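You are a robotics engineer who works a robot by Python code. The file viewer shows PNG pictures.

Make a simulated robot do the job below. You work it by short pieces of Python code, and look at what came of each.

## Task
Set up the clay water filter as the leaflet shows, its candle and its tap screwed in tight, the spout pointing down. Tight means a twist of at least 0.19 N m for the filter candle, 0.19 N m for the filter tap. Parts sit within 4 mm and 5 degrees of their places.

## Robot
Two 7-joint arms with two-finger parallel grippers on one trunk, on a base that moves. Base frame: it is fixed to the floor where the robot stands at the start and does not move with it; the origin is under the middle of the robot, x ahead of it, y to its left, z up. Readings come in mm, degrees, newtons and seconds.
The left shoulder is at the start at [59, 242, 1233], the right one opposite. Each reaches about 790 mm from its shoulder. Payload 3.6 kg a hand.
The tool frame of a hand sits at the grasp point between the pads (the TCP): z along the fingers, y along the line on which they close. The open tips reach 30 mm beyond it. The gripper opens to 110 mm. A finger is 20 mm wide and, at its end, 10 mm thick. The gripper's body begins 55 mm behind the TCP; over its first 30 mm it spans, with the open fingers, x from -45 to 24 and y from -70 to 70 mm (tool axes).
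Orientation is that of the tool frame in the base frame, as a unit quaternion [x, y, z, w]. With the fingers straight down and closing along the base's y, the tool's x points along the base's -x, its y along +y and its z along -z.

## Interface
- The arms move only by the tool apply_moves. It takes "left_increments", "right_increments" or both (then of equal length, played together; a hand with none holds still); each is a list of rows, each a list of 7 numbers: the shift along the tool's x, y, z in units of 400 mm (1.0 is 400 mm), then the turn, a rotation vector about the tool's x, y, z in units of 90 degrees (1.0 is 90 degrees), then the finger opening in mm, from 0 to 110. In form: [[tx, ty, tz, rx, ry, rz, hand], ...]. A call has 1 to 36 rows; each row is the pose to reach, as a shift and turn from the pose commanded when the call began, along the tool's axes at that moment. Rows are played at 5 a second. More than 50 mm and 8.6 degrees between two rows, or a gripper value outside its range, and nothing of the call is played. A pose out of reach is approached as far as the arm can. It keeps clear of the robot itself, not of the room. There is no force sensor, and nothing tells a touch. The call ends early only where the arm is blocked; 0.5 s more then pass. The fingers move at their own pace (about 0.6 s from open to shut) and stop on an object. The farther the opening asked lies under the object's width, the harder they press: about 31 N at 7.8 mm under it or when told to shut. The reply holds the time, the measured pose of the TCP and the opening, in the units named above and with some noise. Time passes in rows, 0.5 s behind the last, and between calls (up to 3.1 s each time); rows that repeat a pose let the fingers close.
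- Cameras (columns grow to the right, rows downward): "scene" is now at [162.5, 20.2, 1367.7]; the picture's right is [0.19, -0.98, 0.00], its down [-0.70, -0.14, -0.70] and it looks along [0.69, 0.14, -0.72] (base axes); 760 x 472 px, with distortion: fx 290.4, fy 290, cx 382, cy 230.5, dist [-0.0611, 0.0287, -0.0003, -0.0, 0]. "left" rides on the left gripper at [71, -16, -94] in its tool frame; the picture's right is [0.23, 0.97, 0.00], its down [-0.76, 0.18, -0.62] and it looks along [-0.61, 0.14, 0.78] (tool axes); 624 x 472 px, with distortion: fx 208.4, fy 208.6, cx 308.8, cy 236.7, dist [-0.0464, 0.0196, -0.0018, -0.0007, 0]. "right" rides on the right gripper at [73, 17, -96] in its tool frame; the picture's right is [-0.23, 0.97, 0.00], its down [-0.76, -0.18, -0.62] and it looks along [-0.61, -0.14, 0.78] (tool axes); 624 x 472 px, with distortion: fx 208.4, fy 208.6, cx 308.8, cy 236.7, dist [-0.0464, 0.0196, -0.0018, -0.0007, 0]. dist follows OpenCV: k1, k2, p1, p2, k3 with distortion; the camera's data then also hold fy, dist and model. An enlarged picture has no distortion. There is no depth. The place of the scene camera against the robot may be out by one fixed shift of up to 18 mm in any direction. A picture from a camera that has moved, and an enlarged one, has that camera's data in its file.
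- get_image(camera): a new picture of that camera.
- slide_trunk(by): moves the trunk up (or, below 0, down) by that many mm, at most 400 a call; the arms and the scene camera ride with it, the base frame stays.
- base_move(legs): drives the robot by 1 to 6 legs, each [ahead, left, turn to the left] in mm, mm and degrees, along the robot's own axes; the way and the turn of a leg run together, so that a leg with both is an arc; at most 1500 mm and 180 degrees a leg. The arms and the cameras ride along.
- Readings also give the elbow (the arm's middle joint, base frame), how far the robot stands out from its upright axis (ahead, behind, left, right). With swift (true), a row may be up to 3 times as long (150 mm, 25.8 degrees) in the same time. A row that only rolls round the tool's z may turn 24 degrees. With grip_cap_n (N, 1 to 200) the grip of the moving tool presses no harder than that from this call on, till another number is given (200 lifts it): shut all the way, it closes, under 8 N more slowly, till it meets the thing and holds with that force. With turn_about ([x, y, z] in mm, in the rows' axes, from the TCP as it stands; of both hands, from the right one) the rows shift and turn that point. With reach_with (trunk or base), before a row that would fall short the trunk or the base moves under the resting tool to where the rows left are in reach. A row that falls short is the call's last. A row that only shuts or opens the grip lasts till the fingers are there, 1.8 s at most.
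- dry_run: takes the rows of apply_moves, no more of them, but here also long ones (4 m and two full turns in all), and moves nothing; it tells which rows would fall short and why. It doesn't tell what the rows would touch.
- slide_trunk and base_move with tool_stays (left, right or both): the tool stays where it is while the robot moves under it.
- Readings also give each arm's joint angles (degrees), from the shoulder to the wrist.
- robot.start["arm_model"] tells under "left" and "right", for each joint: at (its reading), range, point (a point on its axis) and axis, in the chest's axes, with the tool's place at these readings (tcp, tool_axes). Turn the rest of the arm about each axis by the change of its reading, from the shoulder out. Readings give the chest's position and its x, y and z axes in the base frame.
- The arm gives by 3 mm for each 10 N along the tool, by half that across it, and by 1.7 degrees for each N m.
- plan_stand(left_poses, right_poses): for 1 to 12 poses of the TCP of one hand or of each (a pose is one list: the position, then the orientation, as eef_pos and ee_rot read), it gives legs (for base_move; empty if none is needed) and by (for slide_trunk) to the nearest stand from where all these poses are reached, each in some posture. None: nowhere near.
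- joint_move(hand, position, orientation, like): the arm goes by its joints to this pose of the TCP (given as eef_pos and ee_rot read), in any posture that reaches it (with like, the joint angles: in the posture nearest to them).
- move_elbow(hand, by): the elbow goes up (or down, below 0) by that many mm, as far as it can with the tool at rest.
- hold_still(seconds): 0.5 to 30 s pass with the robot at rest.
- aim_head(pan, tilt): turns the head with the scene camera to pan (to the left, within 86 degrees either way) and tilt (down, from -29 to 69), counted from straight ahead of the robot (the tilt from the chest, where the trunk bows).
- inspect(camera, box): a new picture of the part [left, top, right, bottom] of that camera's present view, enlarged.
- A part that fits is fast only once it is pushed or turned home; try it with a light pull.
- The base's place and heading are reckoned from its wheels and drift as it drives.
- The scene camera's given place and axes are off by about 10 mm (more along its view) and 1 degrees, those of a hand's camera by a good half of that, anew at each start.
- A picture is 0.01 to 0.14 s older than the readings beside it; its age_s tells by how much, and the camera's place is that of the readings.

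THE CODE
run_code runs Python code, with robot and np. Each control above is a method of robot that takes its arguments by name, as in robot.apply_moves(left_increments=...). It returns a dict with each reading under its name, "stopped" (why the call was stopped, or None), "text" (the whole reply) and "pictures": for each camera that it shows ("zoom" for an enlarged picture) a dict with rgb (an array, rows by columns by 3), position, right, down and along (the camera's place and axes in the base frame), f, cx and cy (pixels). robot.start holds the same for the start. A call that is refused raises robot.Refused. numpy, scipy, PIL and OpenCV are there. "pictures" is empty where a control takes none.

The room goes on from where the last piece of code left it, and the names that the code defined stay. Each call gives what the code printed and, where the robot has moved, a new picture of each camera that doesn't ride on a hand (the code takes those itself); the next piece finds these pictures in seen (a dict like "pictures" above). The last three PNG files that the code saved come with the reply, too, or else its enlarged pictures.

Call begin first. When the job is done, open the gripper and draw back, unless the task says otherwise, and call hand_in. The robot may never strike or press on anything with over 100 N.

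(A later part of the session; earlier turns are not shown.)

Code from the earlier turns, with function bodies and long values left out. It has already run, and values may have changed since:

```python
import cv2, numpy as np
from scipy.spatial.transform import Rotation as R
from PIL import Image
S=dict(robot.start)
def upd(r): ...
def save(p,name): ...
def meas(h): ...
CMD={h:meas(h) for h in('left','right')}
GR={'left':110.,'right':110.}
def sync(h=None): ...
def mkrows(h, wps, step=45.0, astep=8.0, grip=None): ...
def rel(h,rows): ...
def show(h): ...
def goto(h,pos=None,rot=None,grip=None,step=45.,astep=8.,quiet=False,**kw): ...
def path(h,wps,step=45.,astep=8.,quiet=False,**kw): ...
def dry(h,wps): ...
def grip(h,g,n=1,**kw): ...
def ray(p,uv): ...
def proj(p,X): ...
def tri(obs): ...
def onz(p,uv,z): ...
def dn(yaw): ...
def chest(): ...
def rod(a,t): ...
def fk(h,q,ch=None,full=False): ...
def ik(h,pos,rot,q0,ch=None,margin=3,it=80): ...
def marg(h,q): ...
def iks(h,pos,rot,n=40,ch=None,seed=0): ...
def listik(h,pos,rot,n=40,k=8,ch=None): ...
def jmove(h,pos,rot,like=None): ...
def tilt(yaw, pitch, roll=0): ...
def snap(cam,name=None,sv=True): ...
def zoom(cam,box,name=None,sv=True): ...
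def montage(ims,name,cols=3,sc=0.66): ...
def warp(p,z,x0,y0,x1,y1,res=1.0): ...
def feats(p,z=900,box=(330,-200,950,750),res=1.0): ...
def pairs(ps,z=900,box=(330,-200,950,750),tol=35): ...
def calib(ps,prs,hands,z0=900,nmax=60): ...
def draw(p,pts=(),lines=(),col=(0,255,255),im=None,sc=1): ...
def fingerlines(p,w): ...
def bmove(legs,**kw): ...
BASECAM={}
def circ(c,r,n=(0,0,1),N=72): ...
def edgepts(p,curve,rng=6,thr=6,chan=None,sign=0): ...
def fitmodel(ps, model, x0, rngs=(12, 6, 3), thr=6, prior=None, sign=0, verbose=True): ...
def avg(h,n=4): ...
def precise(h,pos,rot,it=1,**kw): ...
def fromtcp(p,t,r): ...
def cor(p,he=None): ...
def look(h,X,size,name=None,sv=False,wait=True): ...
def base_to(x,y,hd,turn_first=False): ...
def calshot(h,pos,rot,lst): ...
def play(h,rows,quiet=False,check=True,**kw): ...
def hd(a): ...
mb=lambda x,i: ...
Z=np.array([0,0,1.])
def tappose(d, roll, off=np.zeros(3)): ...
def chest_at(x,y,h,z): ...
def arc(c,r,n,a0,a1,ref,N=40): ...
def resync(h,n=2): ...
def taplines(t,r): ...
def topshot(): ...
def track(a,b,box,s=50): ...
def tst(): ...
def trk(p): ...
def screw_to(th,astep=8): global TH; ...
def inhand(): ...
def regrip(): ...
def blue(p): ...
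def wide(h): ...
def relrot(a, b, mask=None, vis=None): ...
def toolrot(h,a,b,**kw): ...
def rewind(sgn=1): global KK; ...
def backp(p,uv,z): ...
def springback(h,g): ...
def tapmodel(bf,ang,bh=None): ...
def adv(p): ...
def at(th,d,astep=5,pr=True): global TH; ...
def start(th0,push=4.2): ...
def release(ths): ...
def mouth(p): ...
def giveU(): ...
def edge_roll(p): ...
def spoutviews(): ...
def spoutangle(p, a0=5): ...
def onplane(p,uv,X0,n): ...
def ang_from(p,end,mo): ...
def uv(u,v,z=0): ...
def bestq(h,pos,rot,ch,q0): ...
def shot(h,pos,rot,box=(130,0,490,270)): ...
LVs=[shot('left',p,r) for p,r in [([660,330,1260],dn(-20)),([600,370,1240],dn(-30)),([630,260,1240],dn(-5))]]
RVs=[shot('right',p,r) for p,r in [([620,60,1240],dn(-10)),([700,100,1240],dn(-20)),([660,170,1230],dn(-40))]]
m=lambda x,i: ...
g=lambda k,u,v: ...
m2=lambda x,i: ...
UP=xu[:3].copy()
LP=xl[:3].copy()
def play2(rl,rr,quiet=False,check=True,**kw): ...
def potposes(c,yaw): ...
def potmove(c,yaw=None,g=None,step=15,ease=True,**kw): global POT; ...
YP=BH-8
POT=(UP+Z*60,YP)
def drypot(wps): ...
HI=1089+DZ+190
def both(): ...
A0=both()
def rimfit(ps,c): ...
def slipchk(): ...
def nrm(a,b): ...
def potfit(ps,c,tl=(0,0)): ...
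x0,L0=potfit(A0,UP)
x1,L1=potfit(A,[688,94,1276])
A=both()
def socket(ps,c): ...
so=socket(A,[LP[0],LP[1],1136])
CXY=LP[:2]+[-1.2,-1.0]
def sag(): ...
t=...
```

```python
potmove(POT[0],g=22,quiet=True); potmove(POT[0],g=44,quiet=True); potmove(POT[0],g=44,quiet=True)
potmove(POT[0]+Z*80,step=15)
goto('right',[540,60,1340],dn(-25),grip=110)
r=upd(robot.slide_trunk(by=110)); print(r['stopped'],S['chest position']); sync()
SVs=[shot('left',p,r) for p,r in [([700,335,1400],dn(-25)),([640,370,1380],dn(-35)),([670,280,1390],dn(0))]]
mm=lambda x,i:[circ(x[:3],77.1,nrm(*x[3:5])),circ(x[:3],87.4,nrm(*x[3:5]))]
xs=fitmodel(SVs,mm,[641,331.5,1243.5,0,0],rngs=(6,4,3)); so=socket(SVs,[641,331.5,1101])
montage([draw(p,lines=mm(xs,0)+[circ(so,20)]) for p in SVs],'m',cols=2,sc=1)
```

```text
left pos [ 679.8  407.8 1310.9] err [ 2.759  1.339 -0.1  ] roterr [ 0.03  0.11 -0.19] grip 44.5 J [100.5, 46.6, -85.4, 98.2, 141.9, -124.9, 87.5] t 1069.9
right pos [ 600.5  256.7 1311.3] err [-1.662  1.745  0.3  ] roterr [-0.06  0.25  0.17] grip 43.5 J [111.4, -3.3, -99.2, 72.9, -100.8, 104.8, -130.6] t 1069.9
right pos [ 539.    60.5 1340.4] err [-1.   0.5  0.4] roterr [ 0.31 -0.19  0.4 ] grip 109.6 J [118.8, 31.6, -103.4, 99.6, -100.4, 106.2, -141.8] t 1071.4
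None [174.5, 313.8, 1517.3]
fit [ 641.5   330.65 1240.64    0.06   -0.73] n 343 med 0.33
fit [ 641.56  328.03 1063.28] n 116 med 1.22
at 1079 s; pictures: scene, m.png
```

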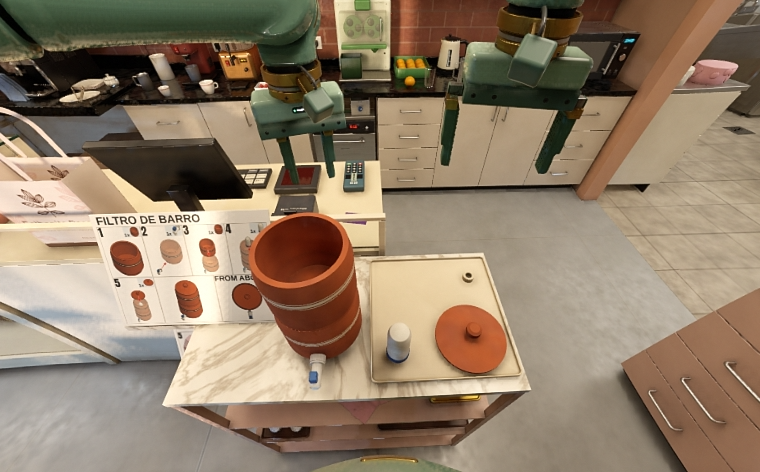

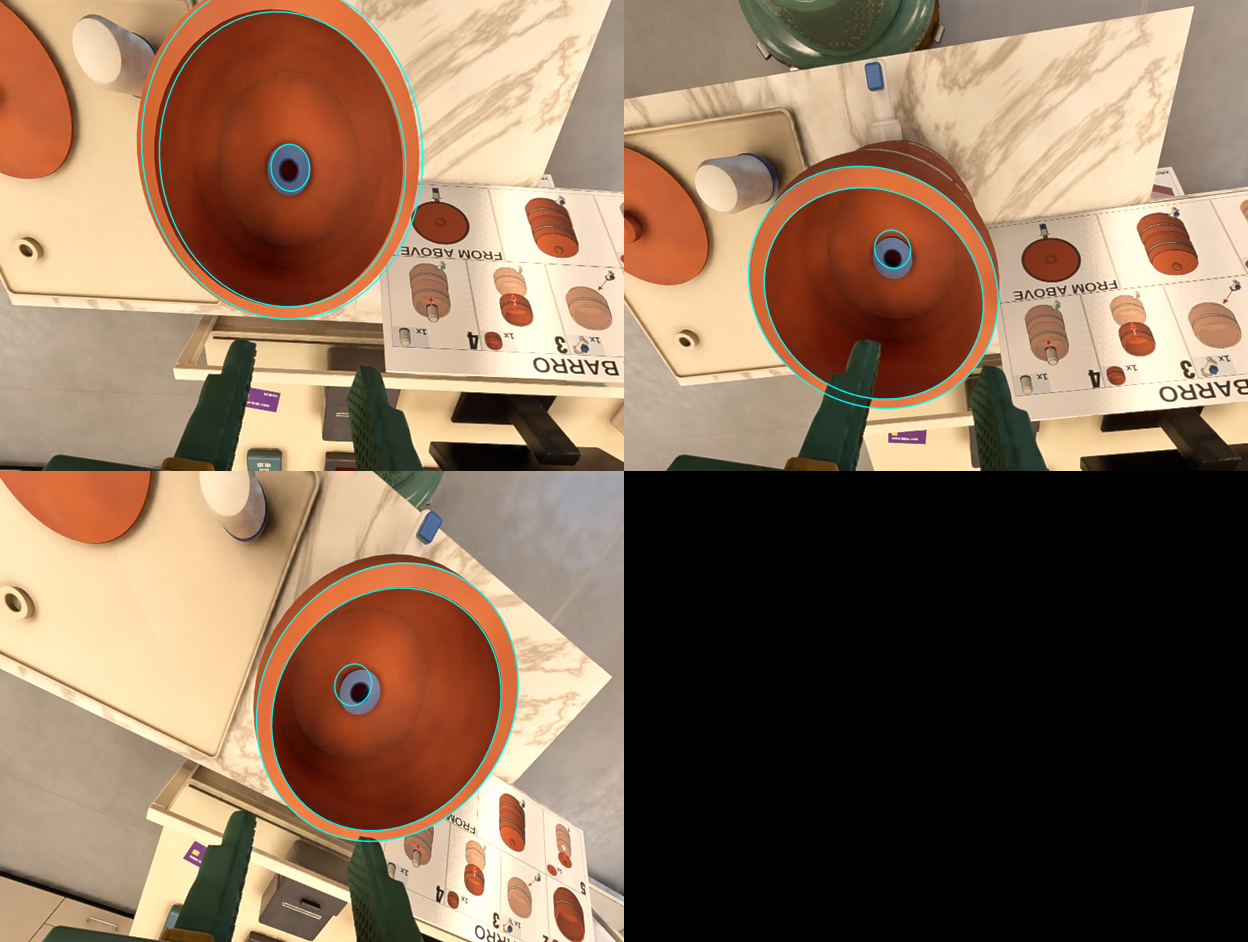

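```python
so,e=tri([(SVs[0],(288.5,168.5)),(SVs[1],(893-624,258)),(SVs[2],(359.5,692-471))]); print(so,e)
CN,e=tri([(SVs[0],(103,50)),(SVs[1],(721-624,187)),(RVs[2],(128,98)),(LVs[3],(802-624,570-471))]); print('candle top',CN,e)
goto('right',[480,-80,1380],dn(-25),quiet=True)
goto('left',[560,200,1380],dn(-20),quiet=True)
CV=[]
for pos,rot in [([510,150,1200],dn(-20)),([460,140,1170],tilt(-20,20)),([510,110,1170],tilt(40,15)),([540,150,1170],dn(-80))]:
    try:
        goto('left',pos,rot); CV.append(look('left',CN-Z*50,150))
    except RuntimeError: pass
montage([p['rgb'] for p in CV],'m',cols=2,sc=1)
```

```text
[ 640.647  330.644 1102.207] [2.2, 2.0, 0.2]
candle top [ 521.225  178.515 1043.384] [0.2, 4.6, 2.9, 2.4]
left pos [ 507.2  150.7 1201.7] err [-2.8  0.7  1.7] roterr [-0.13 -0.09 -0.04] grip 44.5 J [87.4, 0.3, -109.9, 87.9, 111.4, -82.9, 110.0] t 1083.7
left pos [ 459.8  139.5 1170.6] err [-0.2 -0.5  0.6] roterr [-0.15 -0.08  0.21] grip 44.5 J [87.5, -8.5, -119.1, 100.1, 85.3, -83.4, 141.4] t 1085.3
left pos [ 508.4  110.7 1169.3] err [-1.6  0.7 -0.7] roterr [0.33 0.21 0.03] grip 44.5 J [86.5, -18.7, -120.6, 67.9, 115.1, -88.1, 172.3] t 1087.8
left pos [ 539.2  152.7 1169. ] err [-0.8  2.7 -1. ] roterr [-0.34  0.13 -0.34] grip 44.5 J [77.6, 1.9, -104.0, 79.5, 105.3, -87.4, 43.5] t 1091.8
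at 1092 s; pictures: scene, m.png
```

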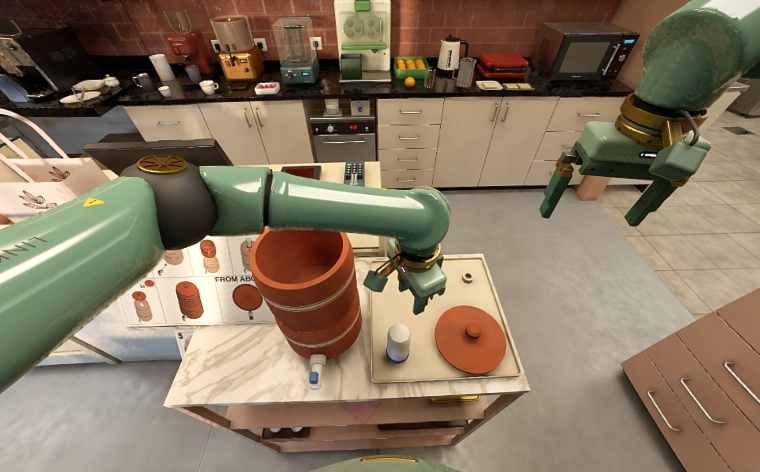

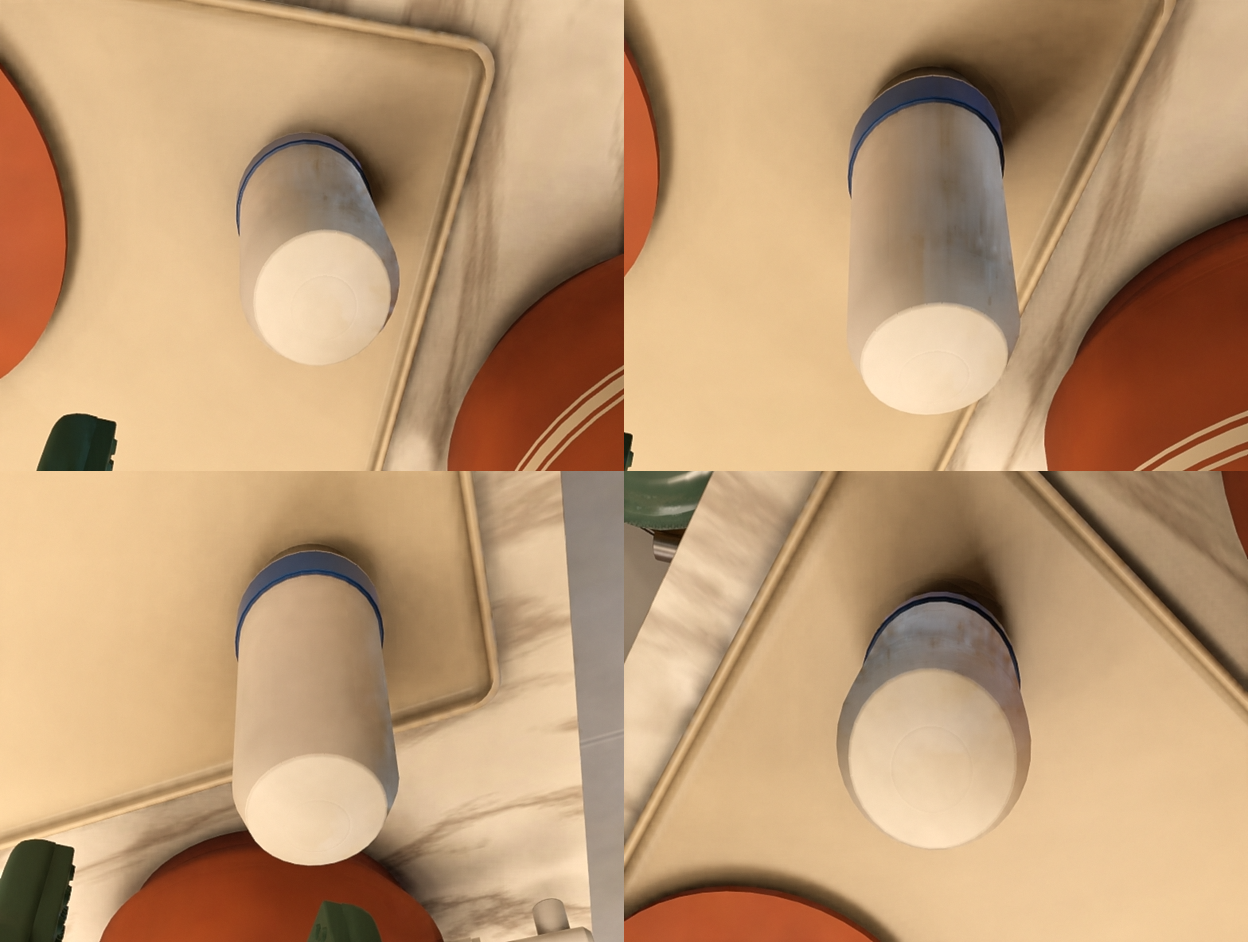

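```python
SO=so.copy()
CN,e=tri(list(zip(CV,[(322,297),(934-624,359),(316,810-471),(933-624,759-471)]))); print(CN,e)
xt=fitmodel(CV,lambda x,i:[circ(x[:3],x[3])],[*CN,20],rngs=(8,5,3),thr=2)
def nearside(p,c): 
    d=p['position']-c; d[2]=0; return d
xb=fitmodel(CV,lambda x,i:[arc(x[:3],x[3],Z,-70,70,nearside(CV[i],CN))],[xt[0],xt[1],950,25],rngs=(14,8,4,3),sign=-1)
montage([draw(p,lines=[circ(xt[:3],xt[3]),circ(xb[:3],xb[3]),circ(xt[:3]-Z*12,25),circ([xt[0],xt[1],937],27)]) for p in CV],'m',cols=2,sc=1)
```

```text
[ 521.447  177.41  1046.354] [0.3, 1.2, 1.4, 0.8]
fit [ 522.09  177.3  1047.75   20.96] n 219 med 0.41
fit [522.32 176.63 956.81  26.1 ] n 119 med 0.56
at 1092 s; pictures: m.png
```

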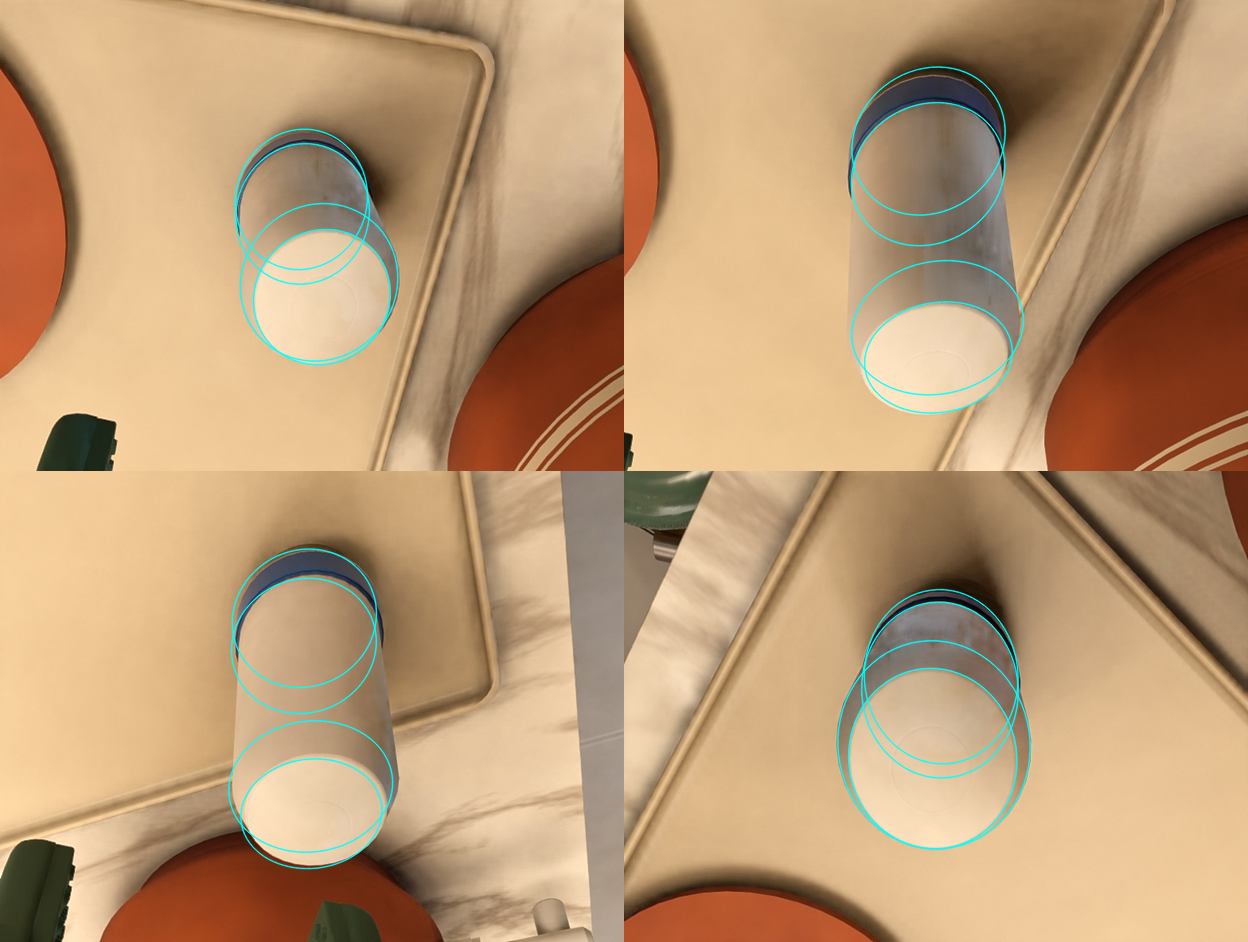

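```python
CN=np.array([522.2,177.1,1048.5])
def stackclear(h,q):
    p,Rm,pts,axs=fk(h,q,None,True); out=[]
    for a,b in((pts[3],pts[5]),(pts[5],p-Rm[:,2]*85)):
        X=a+(b-a)*np.linspace(0,1,30)[:,None]
        dr=np.maximum(np.linalg.norm(X[:,:2]-LP[:2],axis=1)-95,0); dz=np.maximum(X[:,2]-1244,0); out.append(np.hypot(dr,dz).min().round(0))
    return out,pts[3].round(0)
for yw in(-35,-20,0):
    q,ok=ik('left',CN-Z*8,dn(yw),S['left_joint angles']); print(yw,q.round(0),ok,stackclear('left',q))
q,ok=ik('right',CN-Z*8,dn(-20),S['right_joint angles']); print(q.round(0),ok,stackclear('right',q))
for yw in(-150,-60,30):
    q,ok=ik('left',SO+Z*100,dn(yw),[75,45,-80,90,115,-105,80+yw+25]); print(yw,q.round(0),ok)
```

```text
-35 [  65.    0. -112.   69.   92.  -73.   81.] True ([np.float64(56.0), np.float64(100.0)], array([ 521.,  428., 1375.]))
-20 [  65.   -0. -113.   69.   92.  -72.   96.] True ([np.float64(56.0), np.float64(100.0)], array([ 521.,  427., 1377.]))
0 [  66.   -1. -114.   69.   93.  -71.  116.] True ([np.float64(57.0), np.float64(100.0)], array([ 522.,  425., 1380.]))
[  69.    7. -118.   77. -125.   67. -116.] True ([np.float64(100.0), np.float64(100.0)], array([ 389.,  -21., 1394.]))
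-150 [  70.   35.  -85.   95.  105. -102.  -40.] True
-60 [  70.   35.  -85.   95.  105. -102.   50.] True
30 [  70.   35.  -85.   95.  105. -102.  140.] True
at 1092 s; pictures: none, as the robot has not moved
```

```python
goto('left',[520,150,1380],dn(-30),quiet=True)
goto('left',[520,480,1420],dn(-30))
b=uv(80,480); base_to(b[0],b[1],S['robot x, y, heading'][2])
upd(robot.aim_head(pan=0,tilt=48))
KV=[]
for pos,rot in [([700,320,1370],dn(-10)),([660,400,1370],dn(-90)),([640,330,1330],dn(-170)),([640,330,1330],dn(-85)),([640,330,1330],dn(0))]:
    try:
        goto('right',pos,rot); KV.append(look('right',SO,70))
    except RuntimeError: pass
montage([draw(p,lines=[circ(SO,20)]) for p in KV],'m',cols=3,sc=.7)
```

```text
left pos [ 517.7  480.2 1419.4] err [-2.3  0.2 -0.6] roterr [-0.28 -0.16  0.09] grip 44.5 J [127.3, 67.2, -109.4, 137.0, 145.8, -109.6, 90.5] t 1096.2
None [199.5, 442.0, -17.5] [462.0, 316.0, 581.0, 561.0]
right pos [ 701.   324.4 1370.3] err [1.  4.4 0.3] roterr [-0.24 -0.09  0.02] grip 109.6 J [103.4, -6.9, -107.4, 50.5, -99.5, 101.5, -165.2] t 1101.6
right pos [ 660.5  402.9 1368.3] err [ 0.5  2.9 -1.7] roterr [-0.32  0.   -0.08] grip 109.6 J [103.4, -11.5, -102.5, 58.8, -102.9, 101.6, -71.4] t 1105.3
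right pos [ 640.5  333.1 1329.2] err [ 0.5  3.1 -0.8] roterr [ 0.   -0.   -0.36] grip 109.6 J [96.1, 3.6, -98.2, 75.7, -113.6, 101.1, 12.4] t 1108.3
right pos [ 639.   334.4 1330.1] err [-1.   4.4  0.1] roterr [-0.25  0.07  0.03] grip 109.6 J [99.8, 2.7, -103.6, 75.6, -106.4, 95.9, -71.2] t 1111.3
right pos [ 640.4  333.5 1330.9] err [0.4 3.5 0.9] roterr [-0.23 -0.11  0.23] grip 109.6 J [103.1, 1.9, -108.2, 76.1, -100.1, 91.3, -154.9] t 1114.5
at 1115 s; pictures: scene, m.png
```

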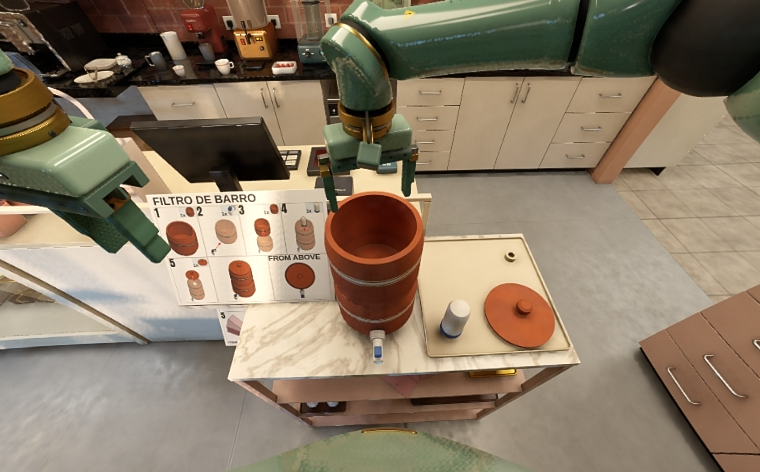

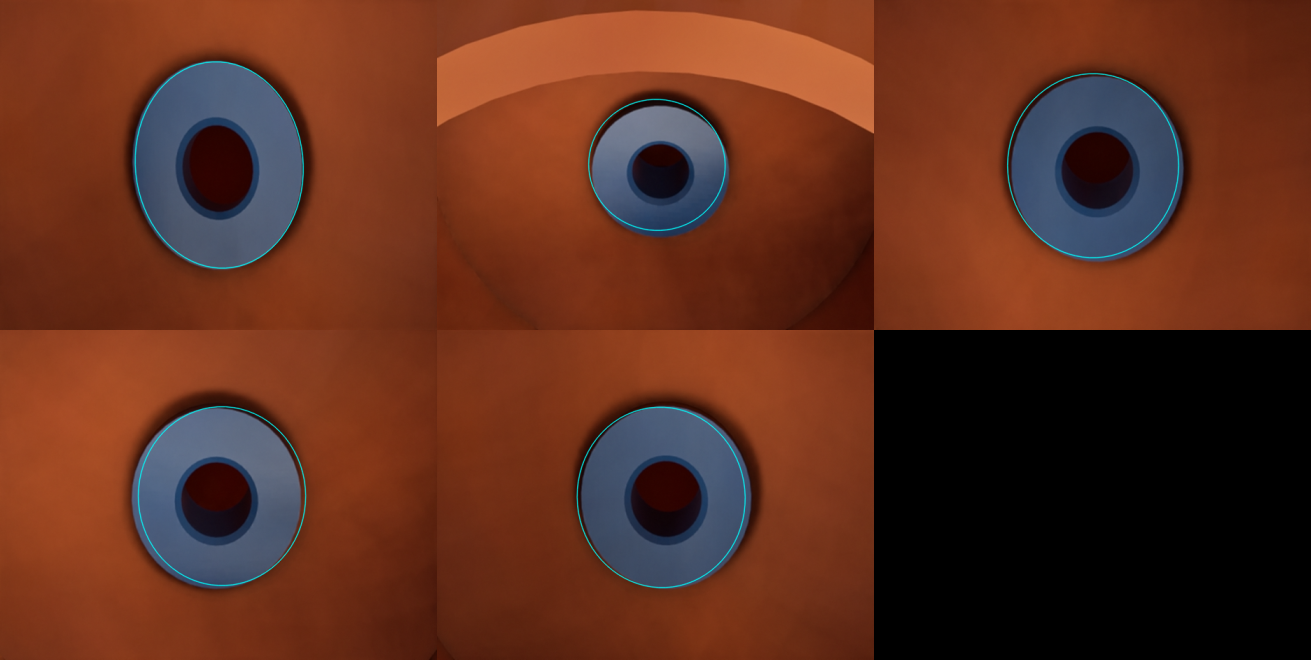

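```python
resync('right')
xs=fitmodel(KV,lambda x,i:[circ(x[:3],x[3])],[*SO,20],rngs=(10,6,3),thr=2); SO=xs[:3].copy()
goto('right',[540,130,1330],dn(-30),quiet=True)
CV=[]
for pos,rot in [([540,140,1170],dn(-10)),([530,140,1140],dn(-60)),([522.2,177.1,1110],dn(-15))]:
    goto('right',pos,rot); CV.append(look('right',CN-Z*40,150))
xt=fitmodel(CV,lambda x,i:[circ(x[:3],20.96)],[522.2,177.1,1047.7],rngs=(14,8,3),thr=2)
xb=fitmodel(CV,lambda x,i:[arc([x[0],x[1],956.8],26.1,Z,-70,70,nearside(CV[i],CN))],[xt[0],xt[1]],rngs=(8,4,3),sign=-1)
montage([draw(p,lines=[circ(xt[:3],21),circ([*xb,956.8],26.1)]+fingerlines(p,110)) for p in CV],'m',cols=2,sc=1)
```

```text
fit [ 640.49  330.32 1104.01   20.09] n 184 med 0.53
right pos [ 539.9  139.2 1171.4] err [-0.1 -0.8  1.4] roterr [-0.23  0.02  0.13] grip 109.6 J [90.4, 35.8, -119.5, 100.8, -116.0, 72.1, -141.3] t 1119.2
right pos [ 530.2  137.5 1140.8] err [ 0.2 -2.5  0.8] roterr [0.16 0.04 0.16] grip 109.6 J [81.9, 37.8, -113.7, 99.9, -123.2, 74.3, -92.3] t 1121.6
right pos [ 522.8  176.3 1110.3] err [ 0.6 -0.8  0.3] roterr [-0.33  0.16  0.18] grip 109.6 J [82.4, 30.1, -121.0, 98.9, -122.6, 67.3, -126.5] t 1123.6
fit [ 519.83  176.8  1052.56] n 173 med 0.77
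fit [521.68 176.26] n 81 med 0.78
at 1124 s; pictures: scene, m.png
```

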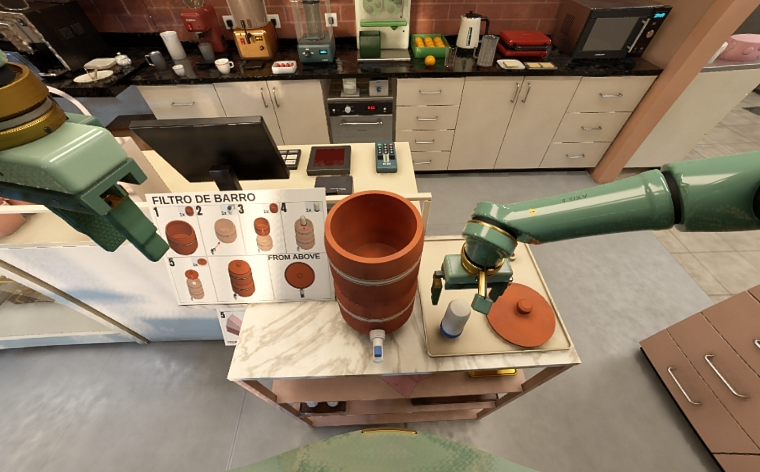

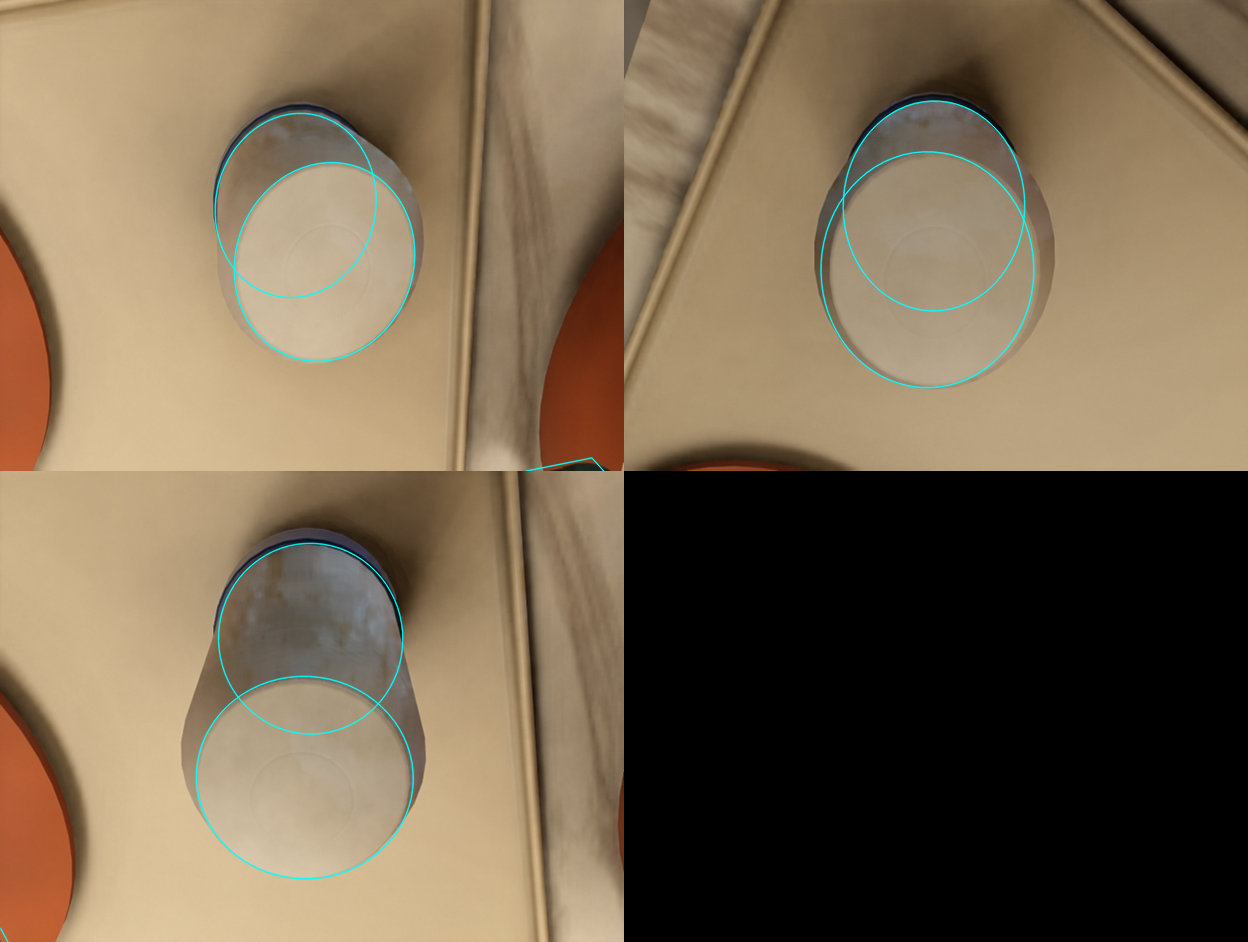

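```python
CN=np.array([521.6,176.6,1048.5])
goto('right',CN+Z*50,dn(-38),grip=72,quiet=True)
precise('right',CN+Z*-7.5,dn(-38),step=12)
p=look('right',CN-Z*20,240)
Image.fromarray(draw(p,lines=[circ(CN,21),circ(CN-Z*12,25),circ(CN-Z*91.7,26.1)]+fingerlines(p,72))).save('m.png')
```

```text
right precise err [1.6   1.833 0.2  ] [ 0.034 -0.254  0.079] sd [0.    0.047 0.   ] J [71.0, 27.3, -117.9, 88.1, -127.0, 63.2, -105.3]
at 1131 s; pictures: scene, m.png
```

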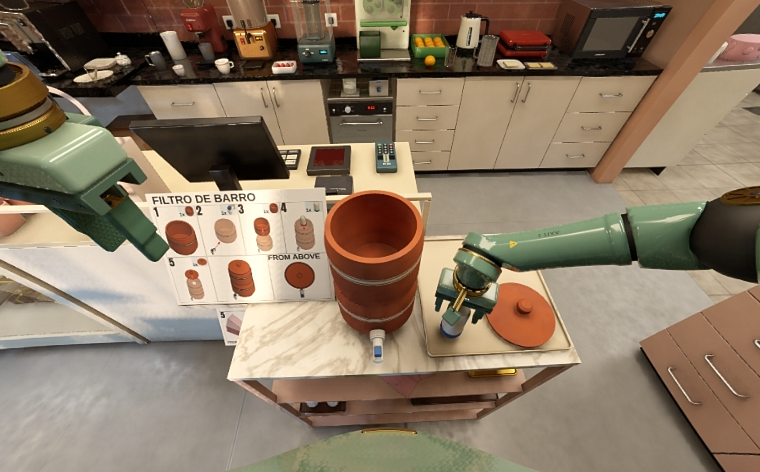

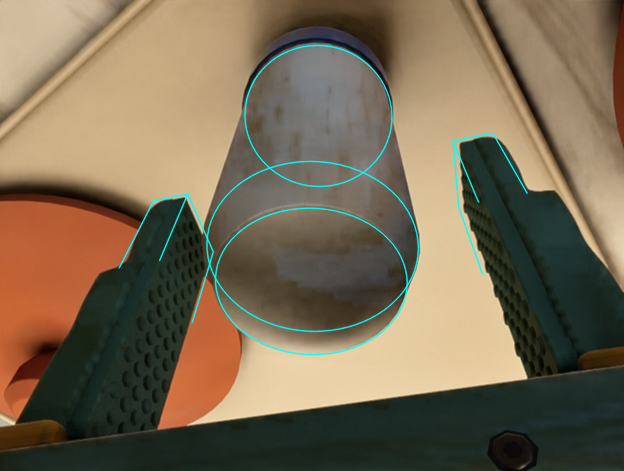

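```python
def trim(h,pos,rot,tol=0.6,n=6,axes=np.ones(3),gain=0.7):
    for i in range(n):
        upd(robot.hold_still(seconds=0.5)); p,r=meas(h); e=(p-pos)*axes; er=(r*rot.inv()).as_rotvec()
        if np.linalg.norm(e)<tol and np.degrees(np.linalg.norm(er))<0.35: break
        # shift my bookkeeping by the seen error, then re-command the target
        cp,cr=CMD[h]; CMD[h]=(cp+gain*e,R.from_rotvec(gain*er)*cr); goto(h,cp,cr,quiet=True,check=False)
    print('trim',i,e,np.degrees(er))
trim('right',CN-Z*7.5,dn(-38))
grip('right',56,n=2,quiet=True); grip('right',0,n=3)
def inhandR(): return zoom('right',[180,110,420,292],sv=False)
a=inhandR(); GC=meas('right')
p0=CMD['right'][0].copy()
goto('right',p0+Z*8,step=3); goto('right',p0+Z*40,step=8)
b=inhandR(); montage([a['rgb'],b['rgb']],'m',cols=2,sc=1)
z=zoom('scene',[410,270,510,360],'z')
```

```text
trim 5 [-0.2 -0.4  1.4] [-0.362  0.004  0.079]
right pos [ 521.4  177.  1039.9] err [-0.2  0.4 -1.1] roterr [ 0.11 -0.04  0.08] grip 50.5 J [70.9, 27.4, -118.0, 88.1, -126.9, 63.2, -105.4] t 1139.0
right pos [ 522.9  178.  1048.4] err [ 1.3  1.4 -0.6] roterr [ 0.   -0.    0.08] grip 50.5 J [71.9, 27.6, -118.0, 89.3, -126.9, 64.0, -105.1] t 1140.7
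right pos [ 522.1  176.6 1080.1] err [ 0.5  0.  -0.9] roterr [ 0.07 -0.15  0.08] grip 50.5 J [76.1, 29.7, -117.8, 94.7, -126.2, 67.0, -104.9] t 1141.9
at 1142 s; pictures: scene, m.png, z.png
```

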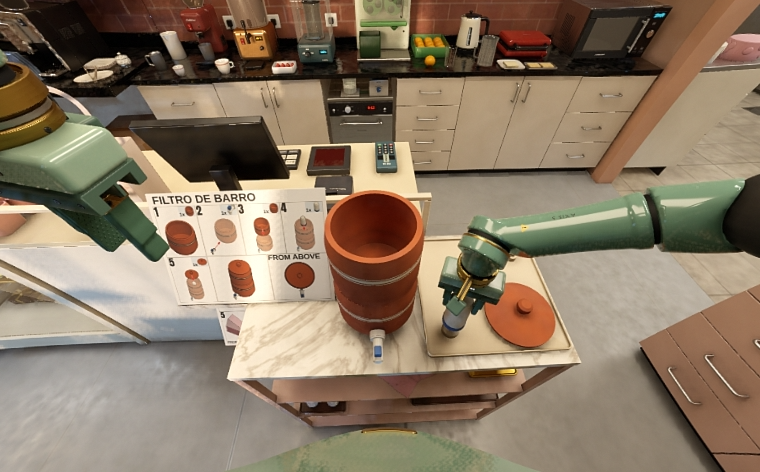

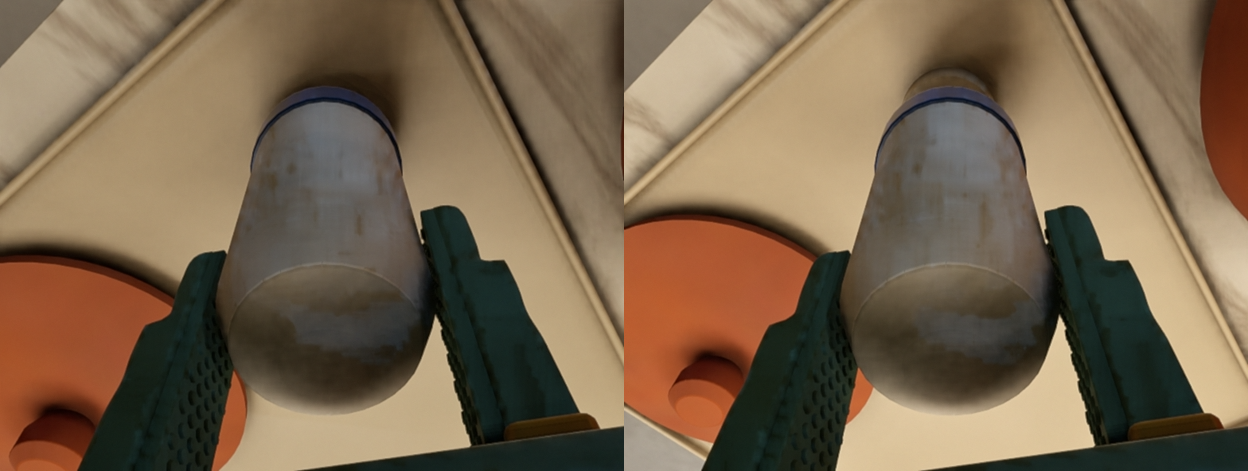

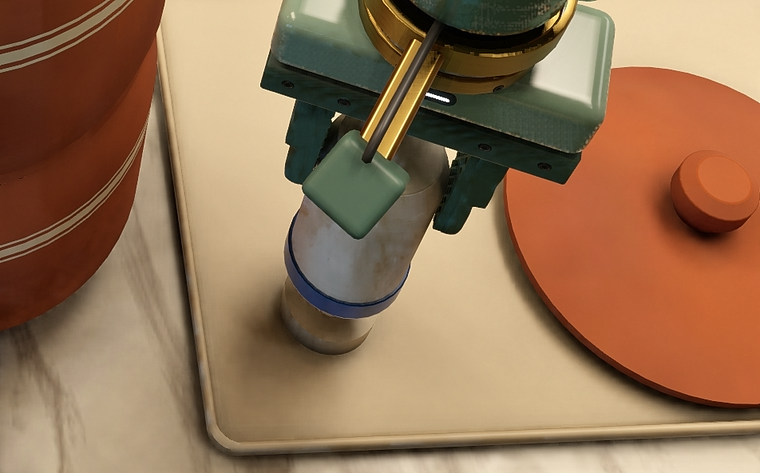

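```python
goto('right',[520,140,1150],dn(-38),step=25,quiet=True)
goto('right',[540,150,1440],dn(-20),step=35)
resync('left')
o=listik('left',[500,400,1400],tilt(-90,80),k=6); print(S['left_joint angles'])
dry('left',[([520,500,1420],tilt(-60,40)),([500,420,1400],tilt(-85,75))])
```

```text
right pos [ 538.9  149.9 1439.5] err [-1.1 -0.1 -0.5] roterr [ 0.25  0.07 -0.15] grip 50.5 J [121.0, 38.6, -109.0, 104.9, -98.8, 102.9, -148.6] t 1145.5
[127.7, 66.9, -109.4, 136.9, 146.4, -110.1, 90.7]
left hand would fall short: row 1, 2 (row 1: joint 4 at its end (1 is at the shoulder); short by 73.0 mm and 33.0 degrees; the last pose is in reach with the trunk moved by 100.0 mm; with reach_with the robot looks for a place from which the rows are in reach)
at 1146 s; pictures: scene
```

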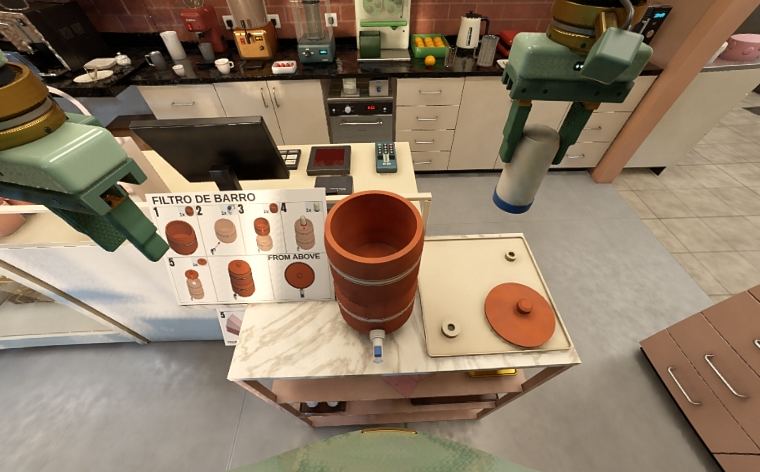

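```python
goto('left',[640,580,1410],dn(-50),grip=80)
goto('left',[650,520,1375],tilt(-90,75))
goto('right',[SO[0],SO[1],1440],dn(-5))
resync('right')
ST=[]
for yw in(-5,-95,-185):
    goto('right',[SO[0],SO[1],1440],dn(yw)); p=look('left',[SO[0],SO[1],1345],100); p['rt']=meas('right'); ST.append(p)
def candlelines(t,r): return [circ(t+r.apply([0,0,z]),rad,r.apply([0,0,1])) for z,rad in((83,27),(100,27),(113,6.5))]
montage([draw(p,lines=candlelines(*p['rt'])) for p in ST]+[ST[0]['rgb']],'m',cols=2,sc=1)
```

```text
left pos [ 638.8  579.6 1409.7] err [-1.2 -0.4 -0.3] roterr [0.05 0.1  0.05] grip 80.2 J [115.5, 57.9, -104.6, 116.9, 140.5, -110.1, 60.7] t 1147.6
left pos [ 648.1  520.6 1376. ] err [-1.9  0.6  1. ] roterr [ 0.11 -0.02 -0.29] grip 80.2 J [56.5, 76.9, -70.0, 115.8, 163.5, -39.2, -72.8] t 1150.5
right pos [ 642.6  330.6 1438.6] err [ 2.108  0.283 -1.4  ] roterr [ 0.1  -0.23 -0.04] grip 50.5 J [114.1, 1.8, -104.6, 71.4, -95.2, 103.0, -159.6] t 1152.6
right pos [ 639.5  330.3 1440. ] err [-0.992 -0.017  0.   ] roterr [ 0.1  -0.23  0.07] grip 50.5 J [114.3, 2.4, -104.5, 72.4, -95.2, 102.9, -159.2] t 1154.7
right pos [ 639.7  330.4 1439.9] err [-0.792  0.083 -0.1  ] roterr [-0.08  0.08  0.06] grip 50.5 J [112.9, 2.4, -102.1, 71.6, -98.4, 105.9, -70.2] t 1158.0
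right pos [ 639.9  329.4 1440.9] err [-0.592 -0.917  0.9  ] roterr [ 0.02  0.46 -0.04] grip 50.5 J [111.2, 2.7, -99.5, 71.3, -101.9, 108.3, 19.2] t 1161.4
at 1162 s; pictures: scene, m.png
```

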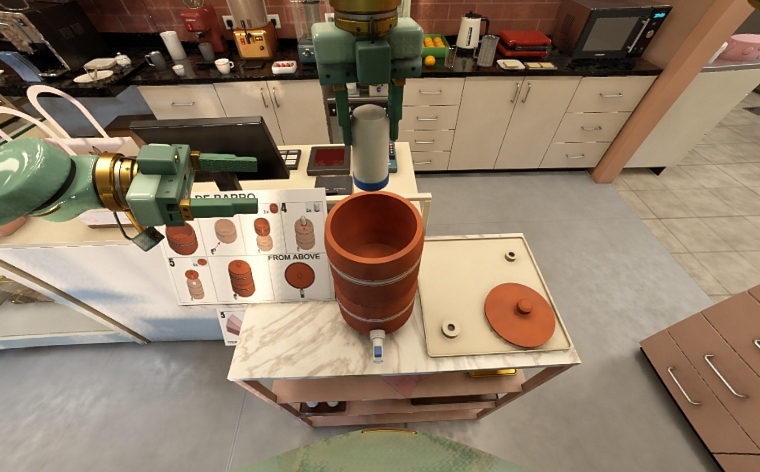

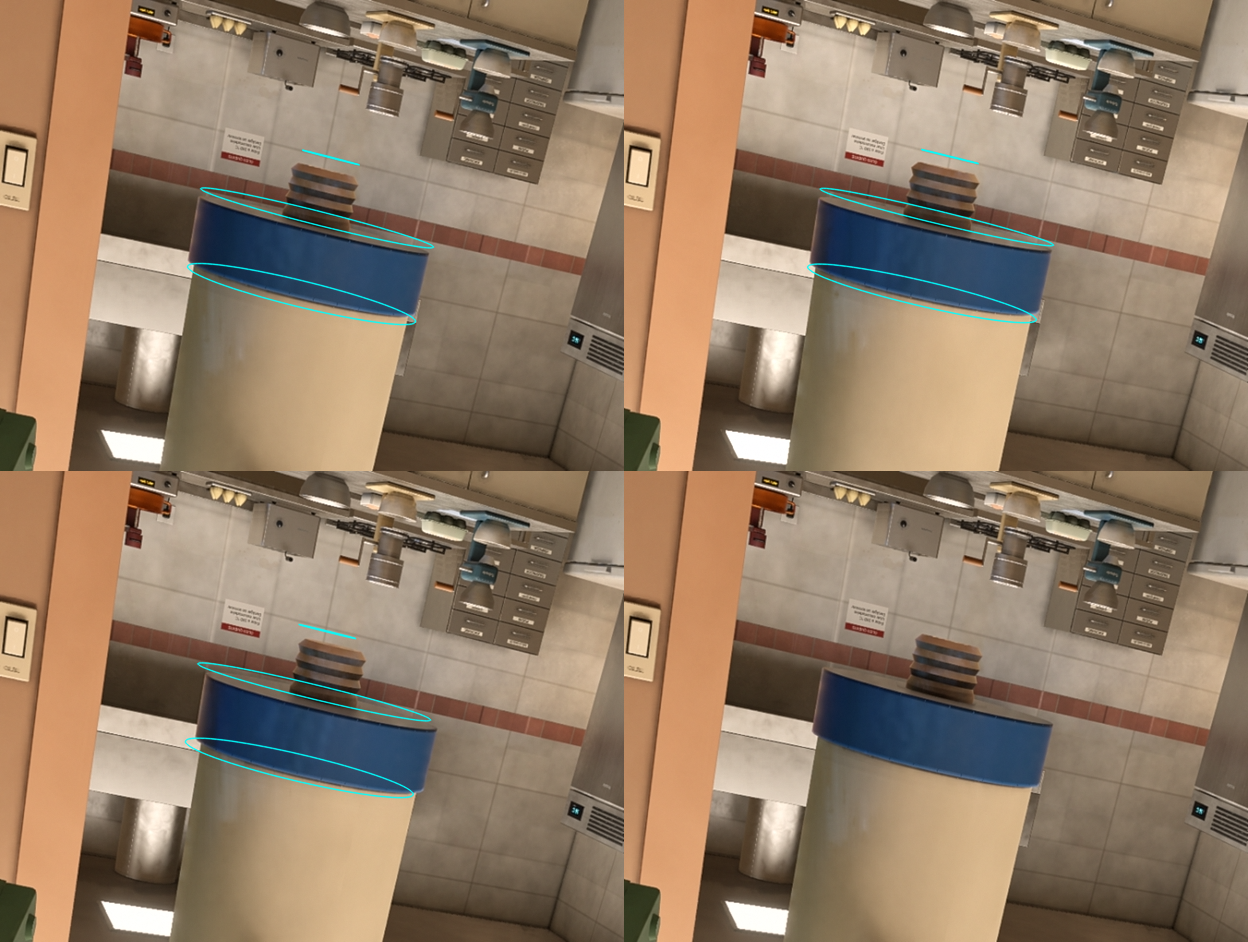

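```python
TIP=np.array([1.0,-1.0,110.2]); SO=np.array([640.5,330.4,1103.3])
def cpose(d,yw,ecc=1.0):
    r=dn(yw); return SO-Z*d-r.apply(TIP*[ecc,ecc,1]),r
goto('left',[650,560,1385],tilt(-90,72),quiet=True)
goto('right',[SO[0],SO[1],1440],dn(-95),quiet=True); goto('right',[SO[0],SO[1],1440],dn(-5),quiet=True)
goto('right',*cpose(-60,-5),step=25); goto('right',*cpose(-6,-5),step=10)
trim('right',*cpose(-6,-5),axes=np.array([1,1,.3]))
def cst():
    t,r=meas('right'); e=t+r.apply(TIP)-SO; rv=np.degrees((CMD['right'][1].inv()*r).as_rotvec()); pe=t-CMD['right'][0]
    return f"depth {-e[2]:.1f} tip xy {e[0]:.1f},{e[1]:.1f} | pos err {pe.round(1)} rot err {rv.round(2)} | w {S['right_grip_width']} j7 {S['right_joint angles'][6]}"
print(cst())
a=cor(inhandR()); pp=dict(BASECAM['left']['p']); pp['tcp']=meas('left'); u=proj(cor(pp),[SO[0],SO[1],1235]); print(u)
SIDEBOX=[u[0]-100,max(0,u[1]-75),u[0]+100,max(0,u[1]-75)+151]
b=zoom('left',SIDEBOX,sv=False)
montage([draw(a,lines=[circ(SO,20),circ(SO,62)]),b['rgb']],'m',cols=2,sc=1)
```

```text
right pos [ 640.4  330.5 1273.5] err [-1.183 -0.809  0.   ] roterr [-0.22  0.12 -0.39] grip 50.5 J [97.8, 1.2, -111.3, 74.7, -101.5, 85.8, -147.4] t 1170.6
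right pos [ 640.2  330.  1220.4] err [-1.383 -1.309  0.9  ] roterr [-0.22  0.12 -0.39] grip 50.5 J [91.8, -0.1, -113.6, 71.7, -103.7, 80.9, -146.0] t 1172.3
trim 5 [ 0.717  0.691 -0.24 ] [ 0.353  0.214 -0.273]
depth -8.2 tip xy -0.6,-0.4 | pos err [-1.3 -0.8  2.2] rot err [-0.24 -0.33 -0.19] | w 50.5 j7 -145.7
[311.081  84.985]
at 1178 s; pictures: scene, m.png
```

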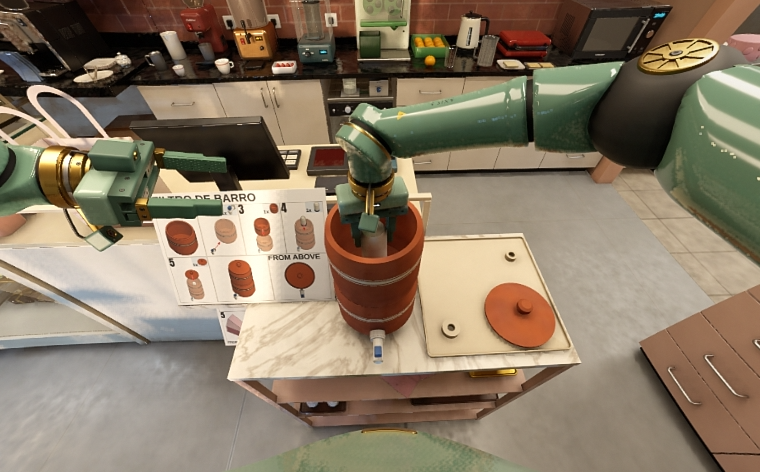

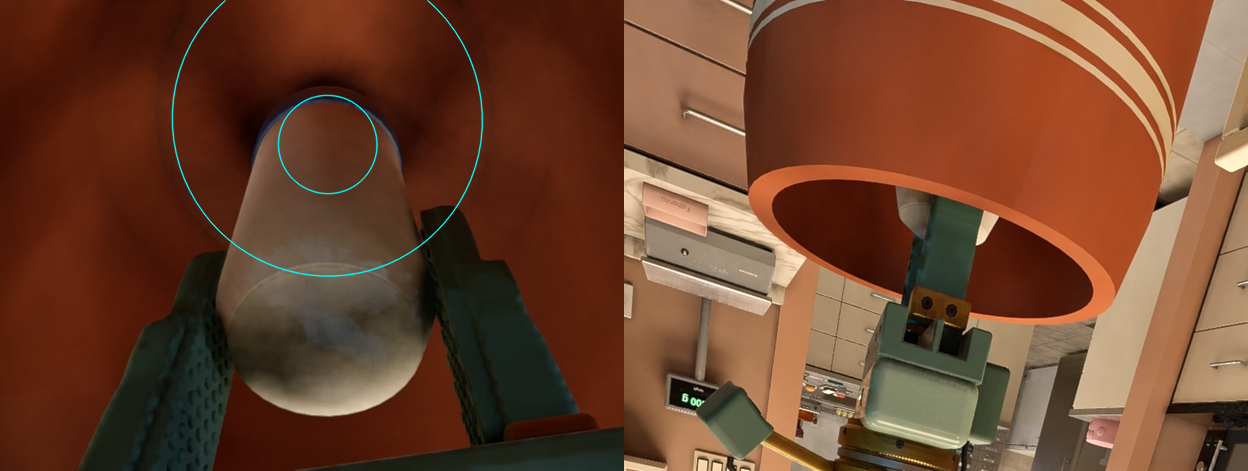

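```python
CMD['right']=(CMD['right'][0]+Z*1.2,CMD['right'][1])
SIDE0=zoom('left',SIDEBOX,sv=False)
def potshift():
    p=zoom('left',SIDEBOX,sv=False); a,c=track(SIDE0,p,(110,140,200,240),s=20); b,c2=track(SIDE0,p,(440,230,520,330),s=20); g,c3=track(SIDE0,p,(20,90,100,170),s=20)
    return f"rim {(a-g).round(1)} {(b-g).round(1)}"
for d in(-4,-2,0,1.5,3,4.5,6):
    goto('right',*cpose(d,-5),quiet=True); upd(robot.hold_still(seconds=0.5)); print(d,cst(),potshift())
Image.fromarray(inhandR()['rgb']).save('m.png')
```

```text
-4 depth -2.9 tip xy -0.8,0.2 | pos err [-1.3 -0.2 -1.1] rot err [-0.24 -0.22 -0.19] | w 50.5 j7 -145.8 rim [ 0.3 -0.1] [ 0.4 -0.1]
-2 depth -2.3 tip xy -0.0,-0.8 | pos err [-0.5 -1.2  0.3] rot err [-0.24 -0.22 -0.19] | w 50.3 j7 -146.1 rim [-1.4 -0.6] [-0.2 -0.4]
0 depth 0.4 tip xy -0.2,-0.7 | pos err [-0.7 -1.1 -0.4] rot err [-0.24 -0.22 -0.19] | w 50.3 j7 -146.4 rim [-1.  -0.8] [ 0.2 -0.8]
1.5 depth 0.4 tip xy -0.3,-0.7 | pos err [-1.  -1.1  1.1] rot err [-0.24 -0.33 -0.19] | w 50.3 j7 -146.1 rim [-0.7 -0.8] [ 0.6 -0.8]
3 depth 0.4 tip xy -0.3,-0.6 | pos err [-0.8 -1.2  2.6] rot err [-0.35 -0.21 -0.19] | w 50.3 j7 -146.4 rim [ 0.3 -0.6] [ 1.4 -1. ]
4.5 depth 0.4 tip xy -0.3,-0.6 | pos err [-0.8 -1.2  4.1] rot err [-0.35 -0.21 -0.19] | w 50.3 j7 -146.5 rim [ 1.1 -0.4] [ 2.2 -1.2]
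6 depth 0.4 tip xy -0.3,-0.6 | pos err [-0.8 -1.2  5.6] rot err [-0.35 -0.21 -0.19] | w 50.3 j7 -146.6 rim [ 1.8 -0.3] [ 2.9 -1.4]
at 1185 s; pictures: scene, m.png
```

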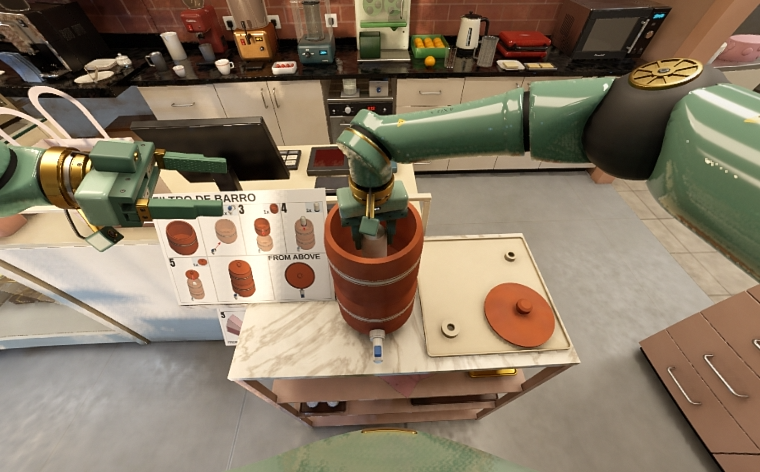

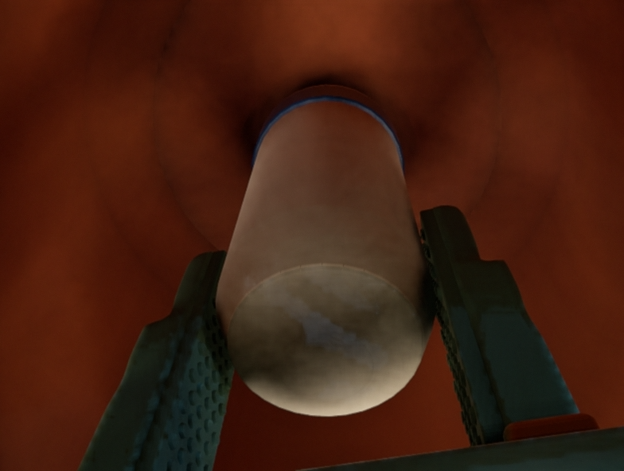

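```python
YW=-5
def cturn(yw,dfun,astep=8,ecc=1.0,pr=True):
    global YW
    n=max(1,int(np.ceil(abs(yw-YW)/astep)))
    rows=[(*cpose(dfun(y),y,ecc),GR['right']) for y in np.linspace(YW,yw,n+1)[1:]]
    play('right',rows,quiet=True); YW=yw; upd(robot.hold_still(seconds=0.5))
    if pr: print(yw,round(dfun(yw),1),cst(),potshift())
goto('right',*cpose(3.2,-5),quiet=True)
for yw in(-50,-95,-140,-185):
    cturn(yw,lambda y:3.0+4*(-5-y)/360*0.8,astep=7)
Image.fromarray(inhandR()['rgb']).save('m.png')
```

```text
-50 3.4 depth 0.6 tip xy -0.8,-0.4 | pos err [-1.2 -0.2  2.8] rot err [-0.1  -0.21 -0.35] | w 50.3 j7 -102.2 rim [ 0.9 -0.7] [ 2.4 -1.5]
-95 3.8 depth 0.6 tip xy -1.2,-0.3 | pos err [-1.3 -0.1  3.2] rot err [-0.08 -0.08 -0.22] | w 50.3 j7 -57.9 rim [ 0.7 -0.8] [ 2.3 -1.4]
-140 4.2 depth 0.3 tip xy -1.3,-0.3 | pos err [-1.5  0.1  3.9] rot err [-0.22 -0.08 -0.24] | w 50.3 j7 -14.3 rim [ 0.2 -0.6] [ 1.2 -1. ]
-185 4.6 depth 0.5 tip xy -0.2,1.3 | pos err [-0.   1.3  4.1] rot err [-0.   -0.11 -0.41] | w 50.3 j7 28.7 rim [ 0.2 -0.6] [ 1.4 -1.1]
at 1194 s; pictures: scene, m.png
```

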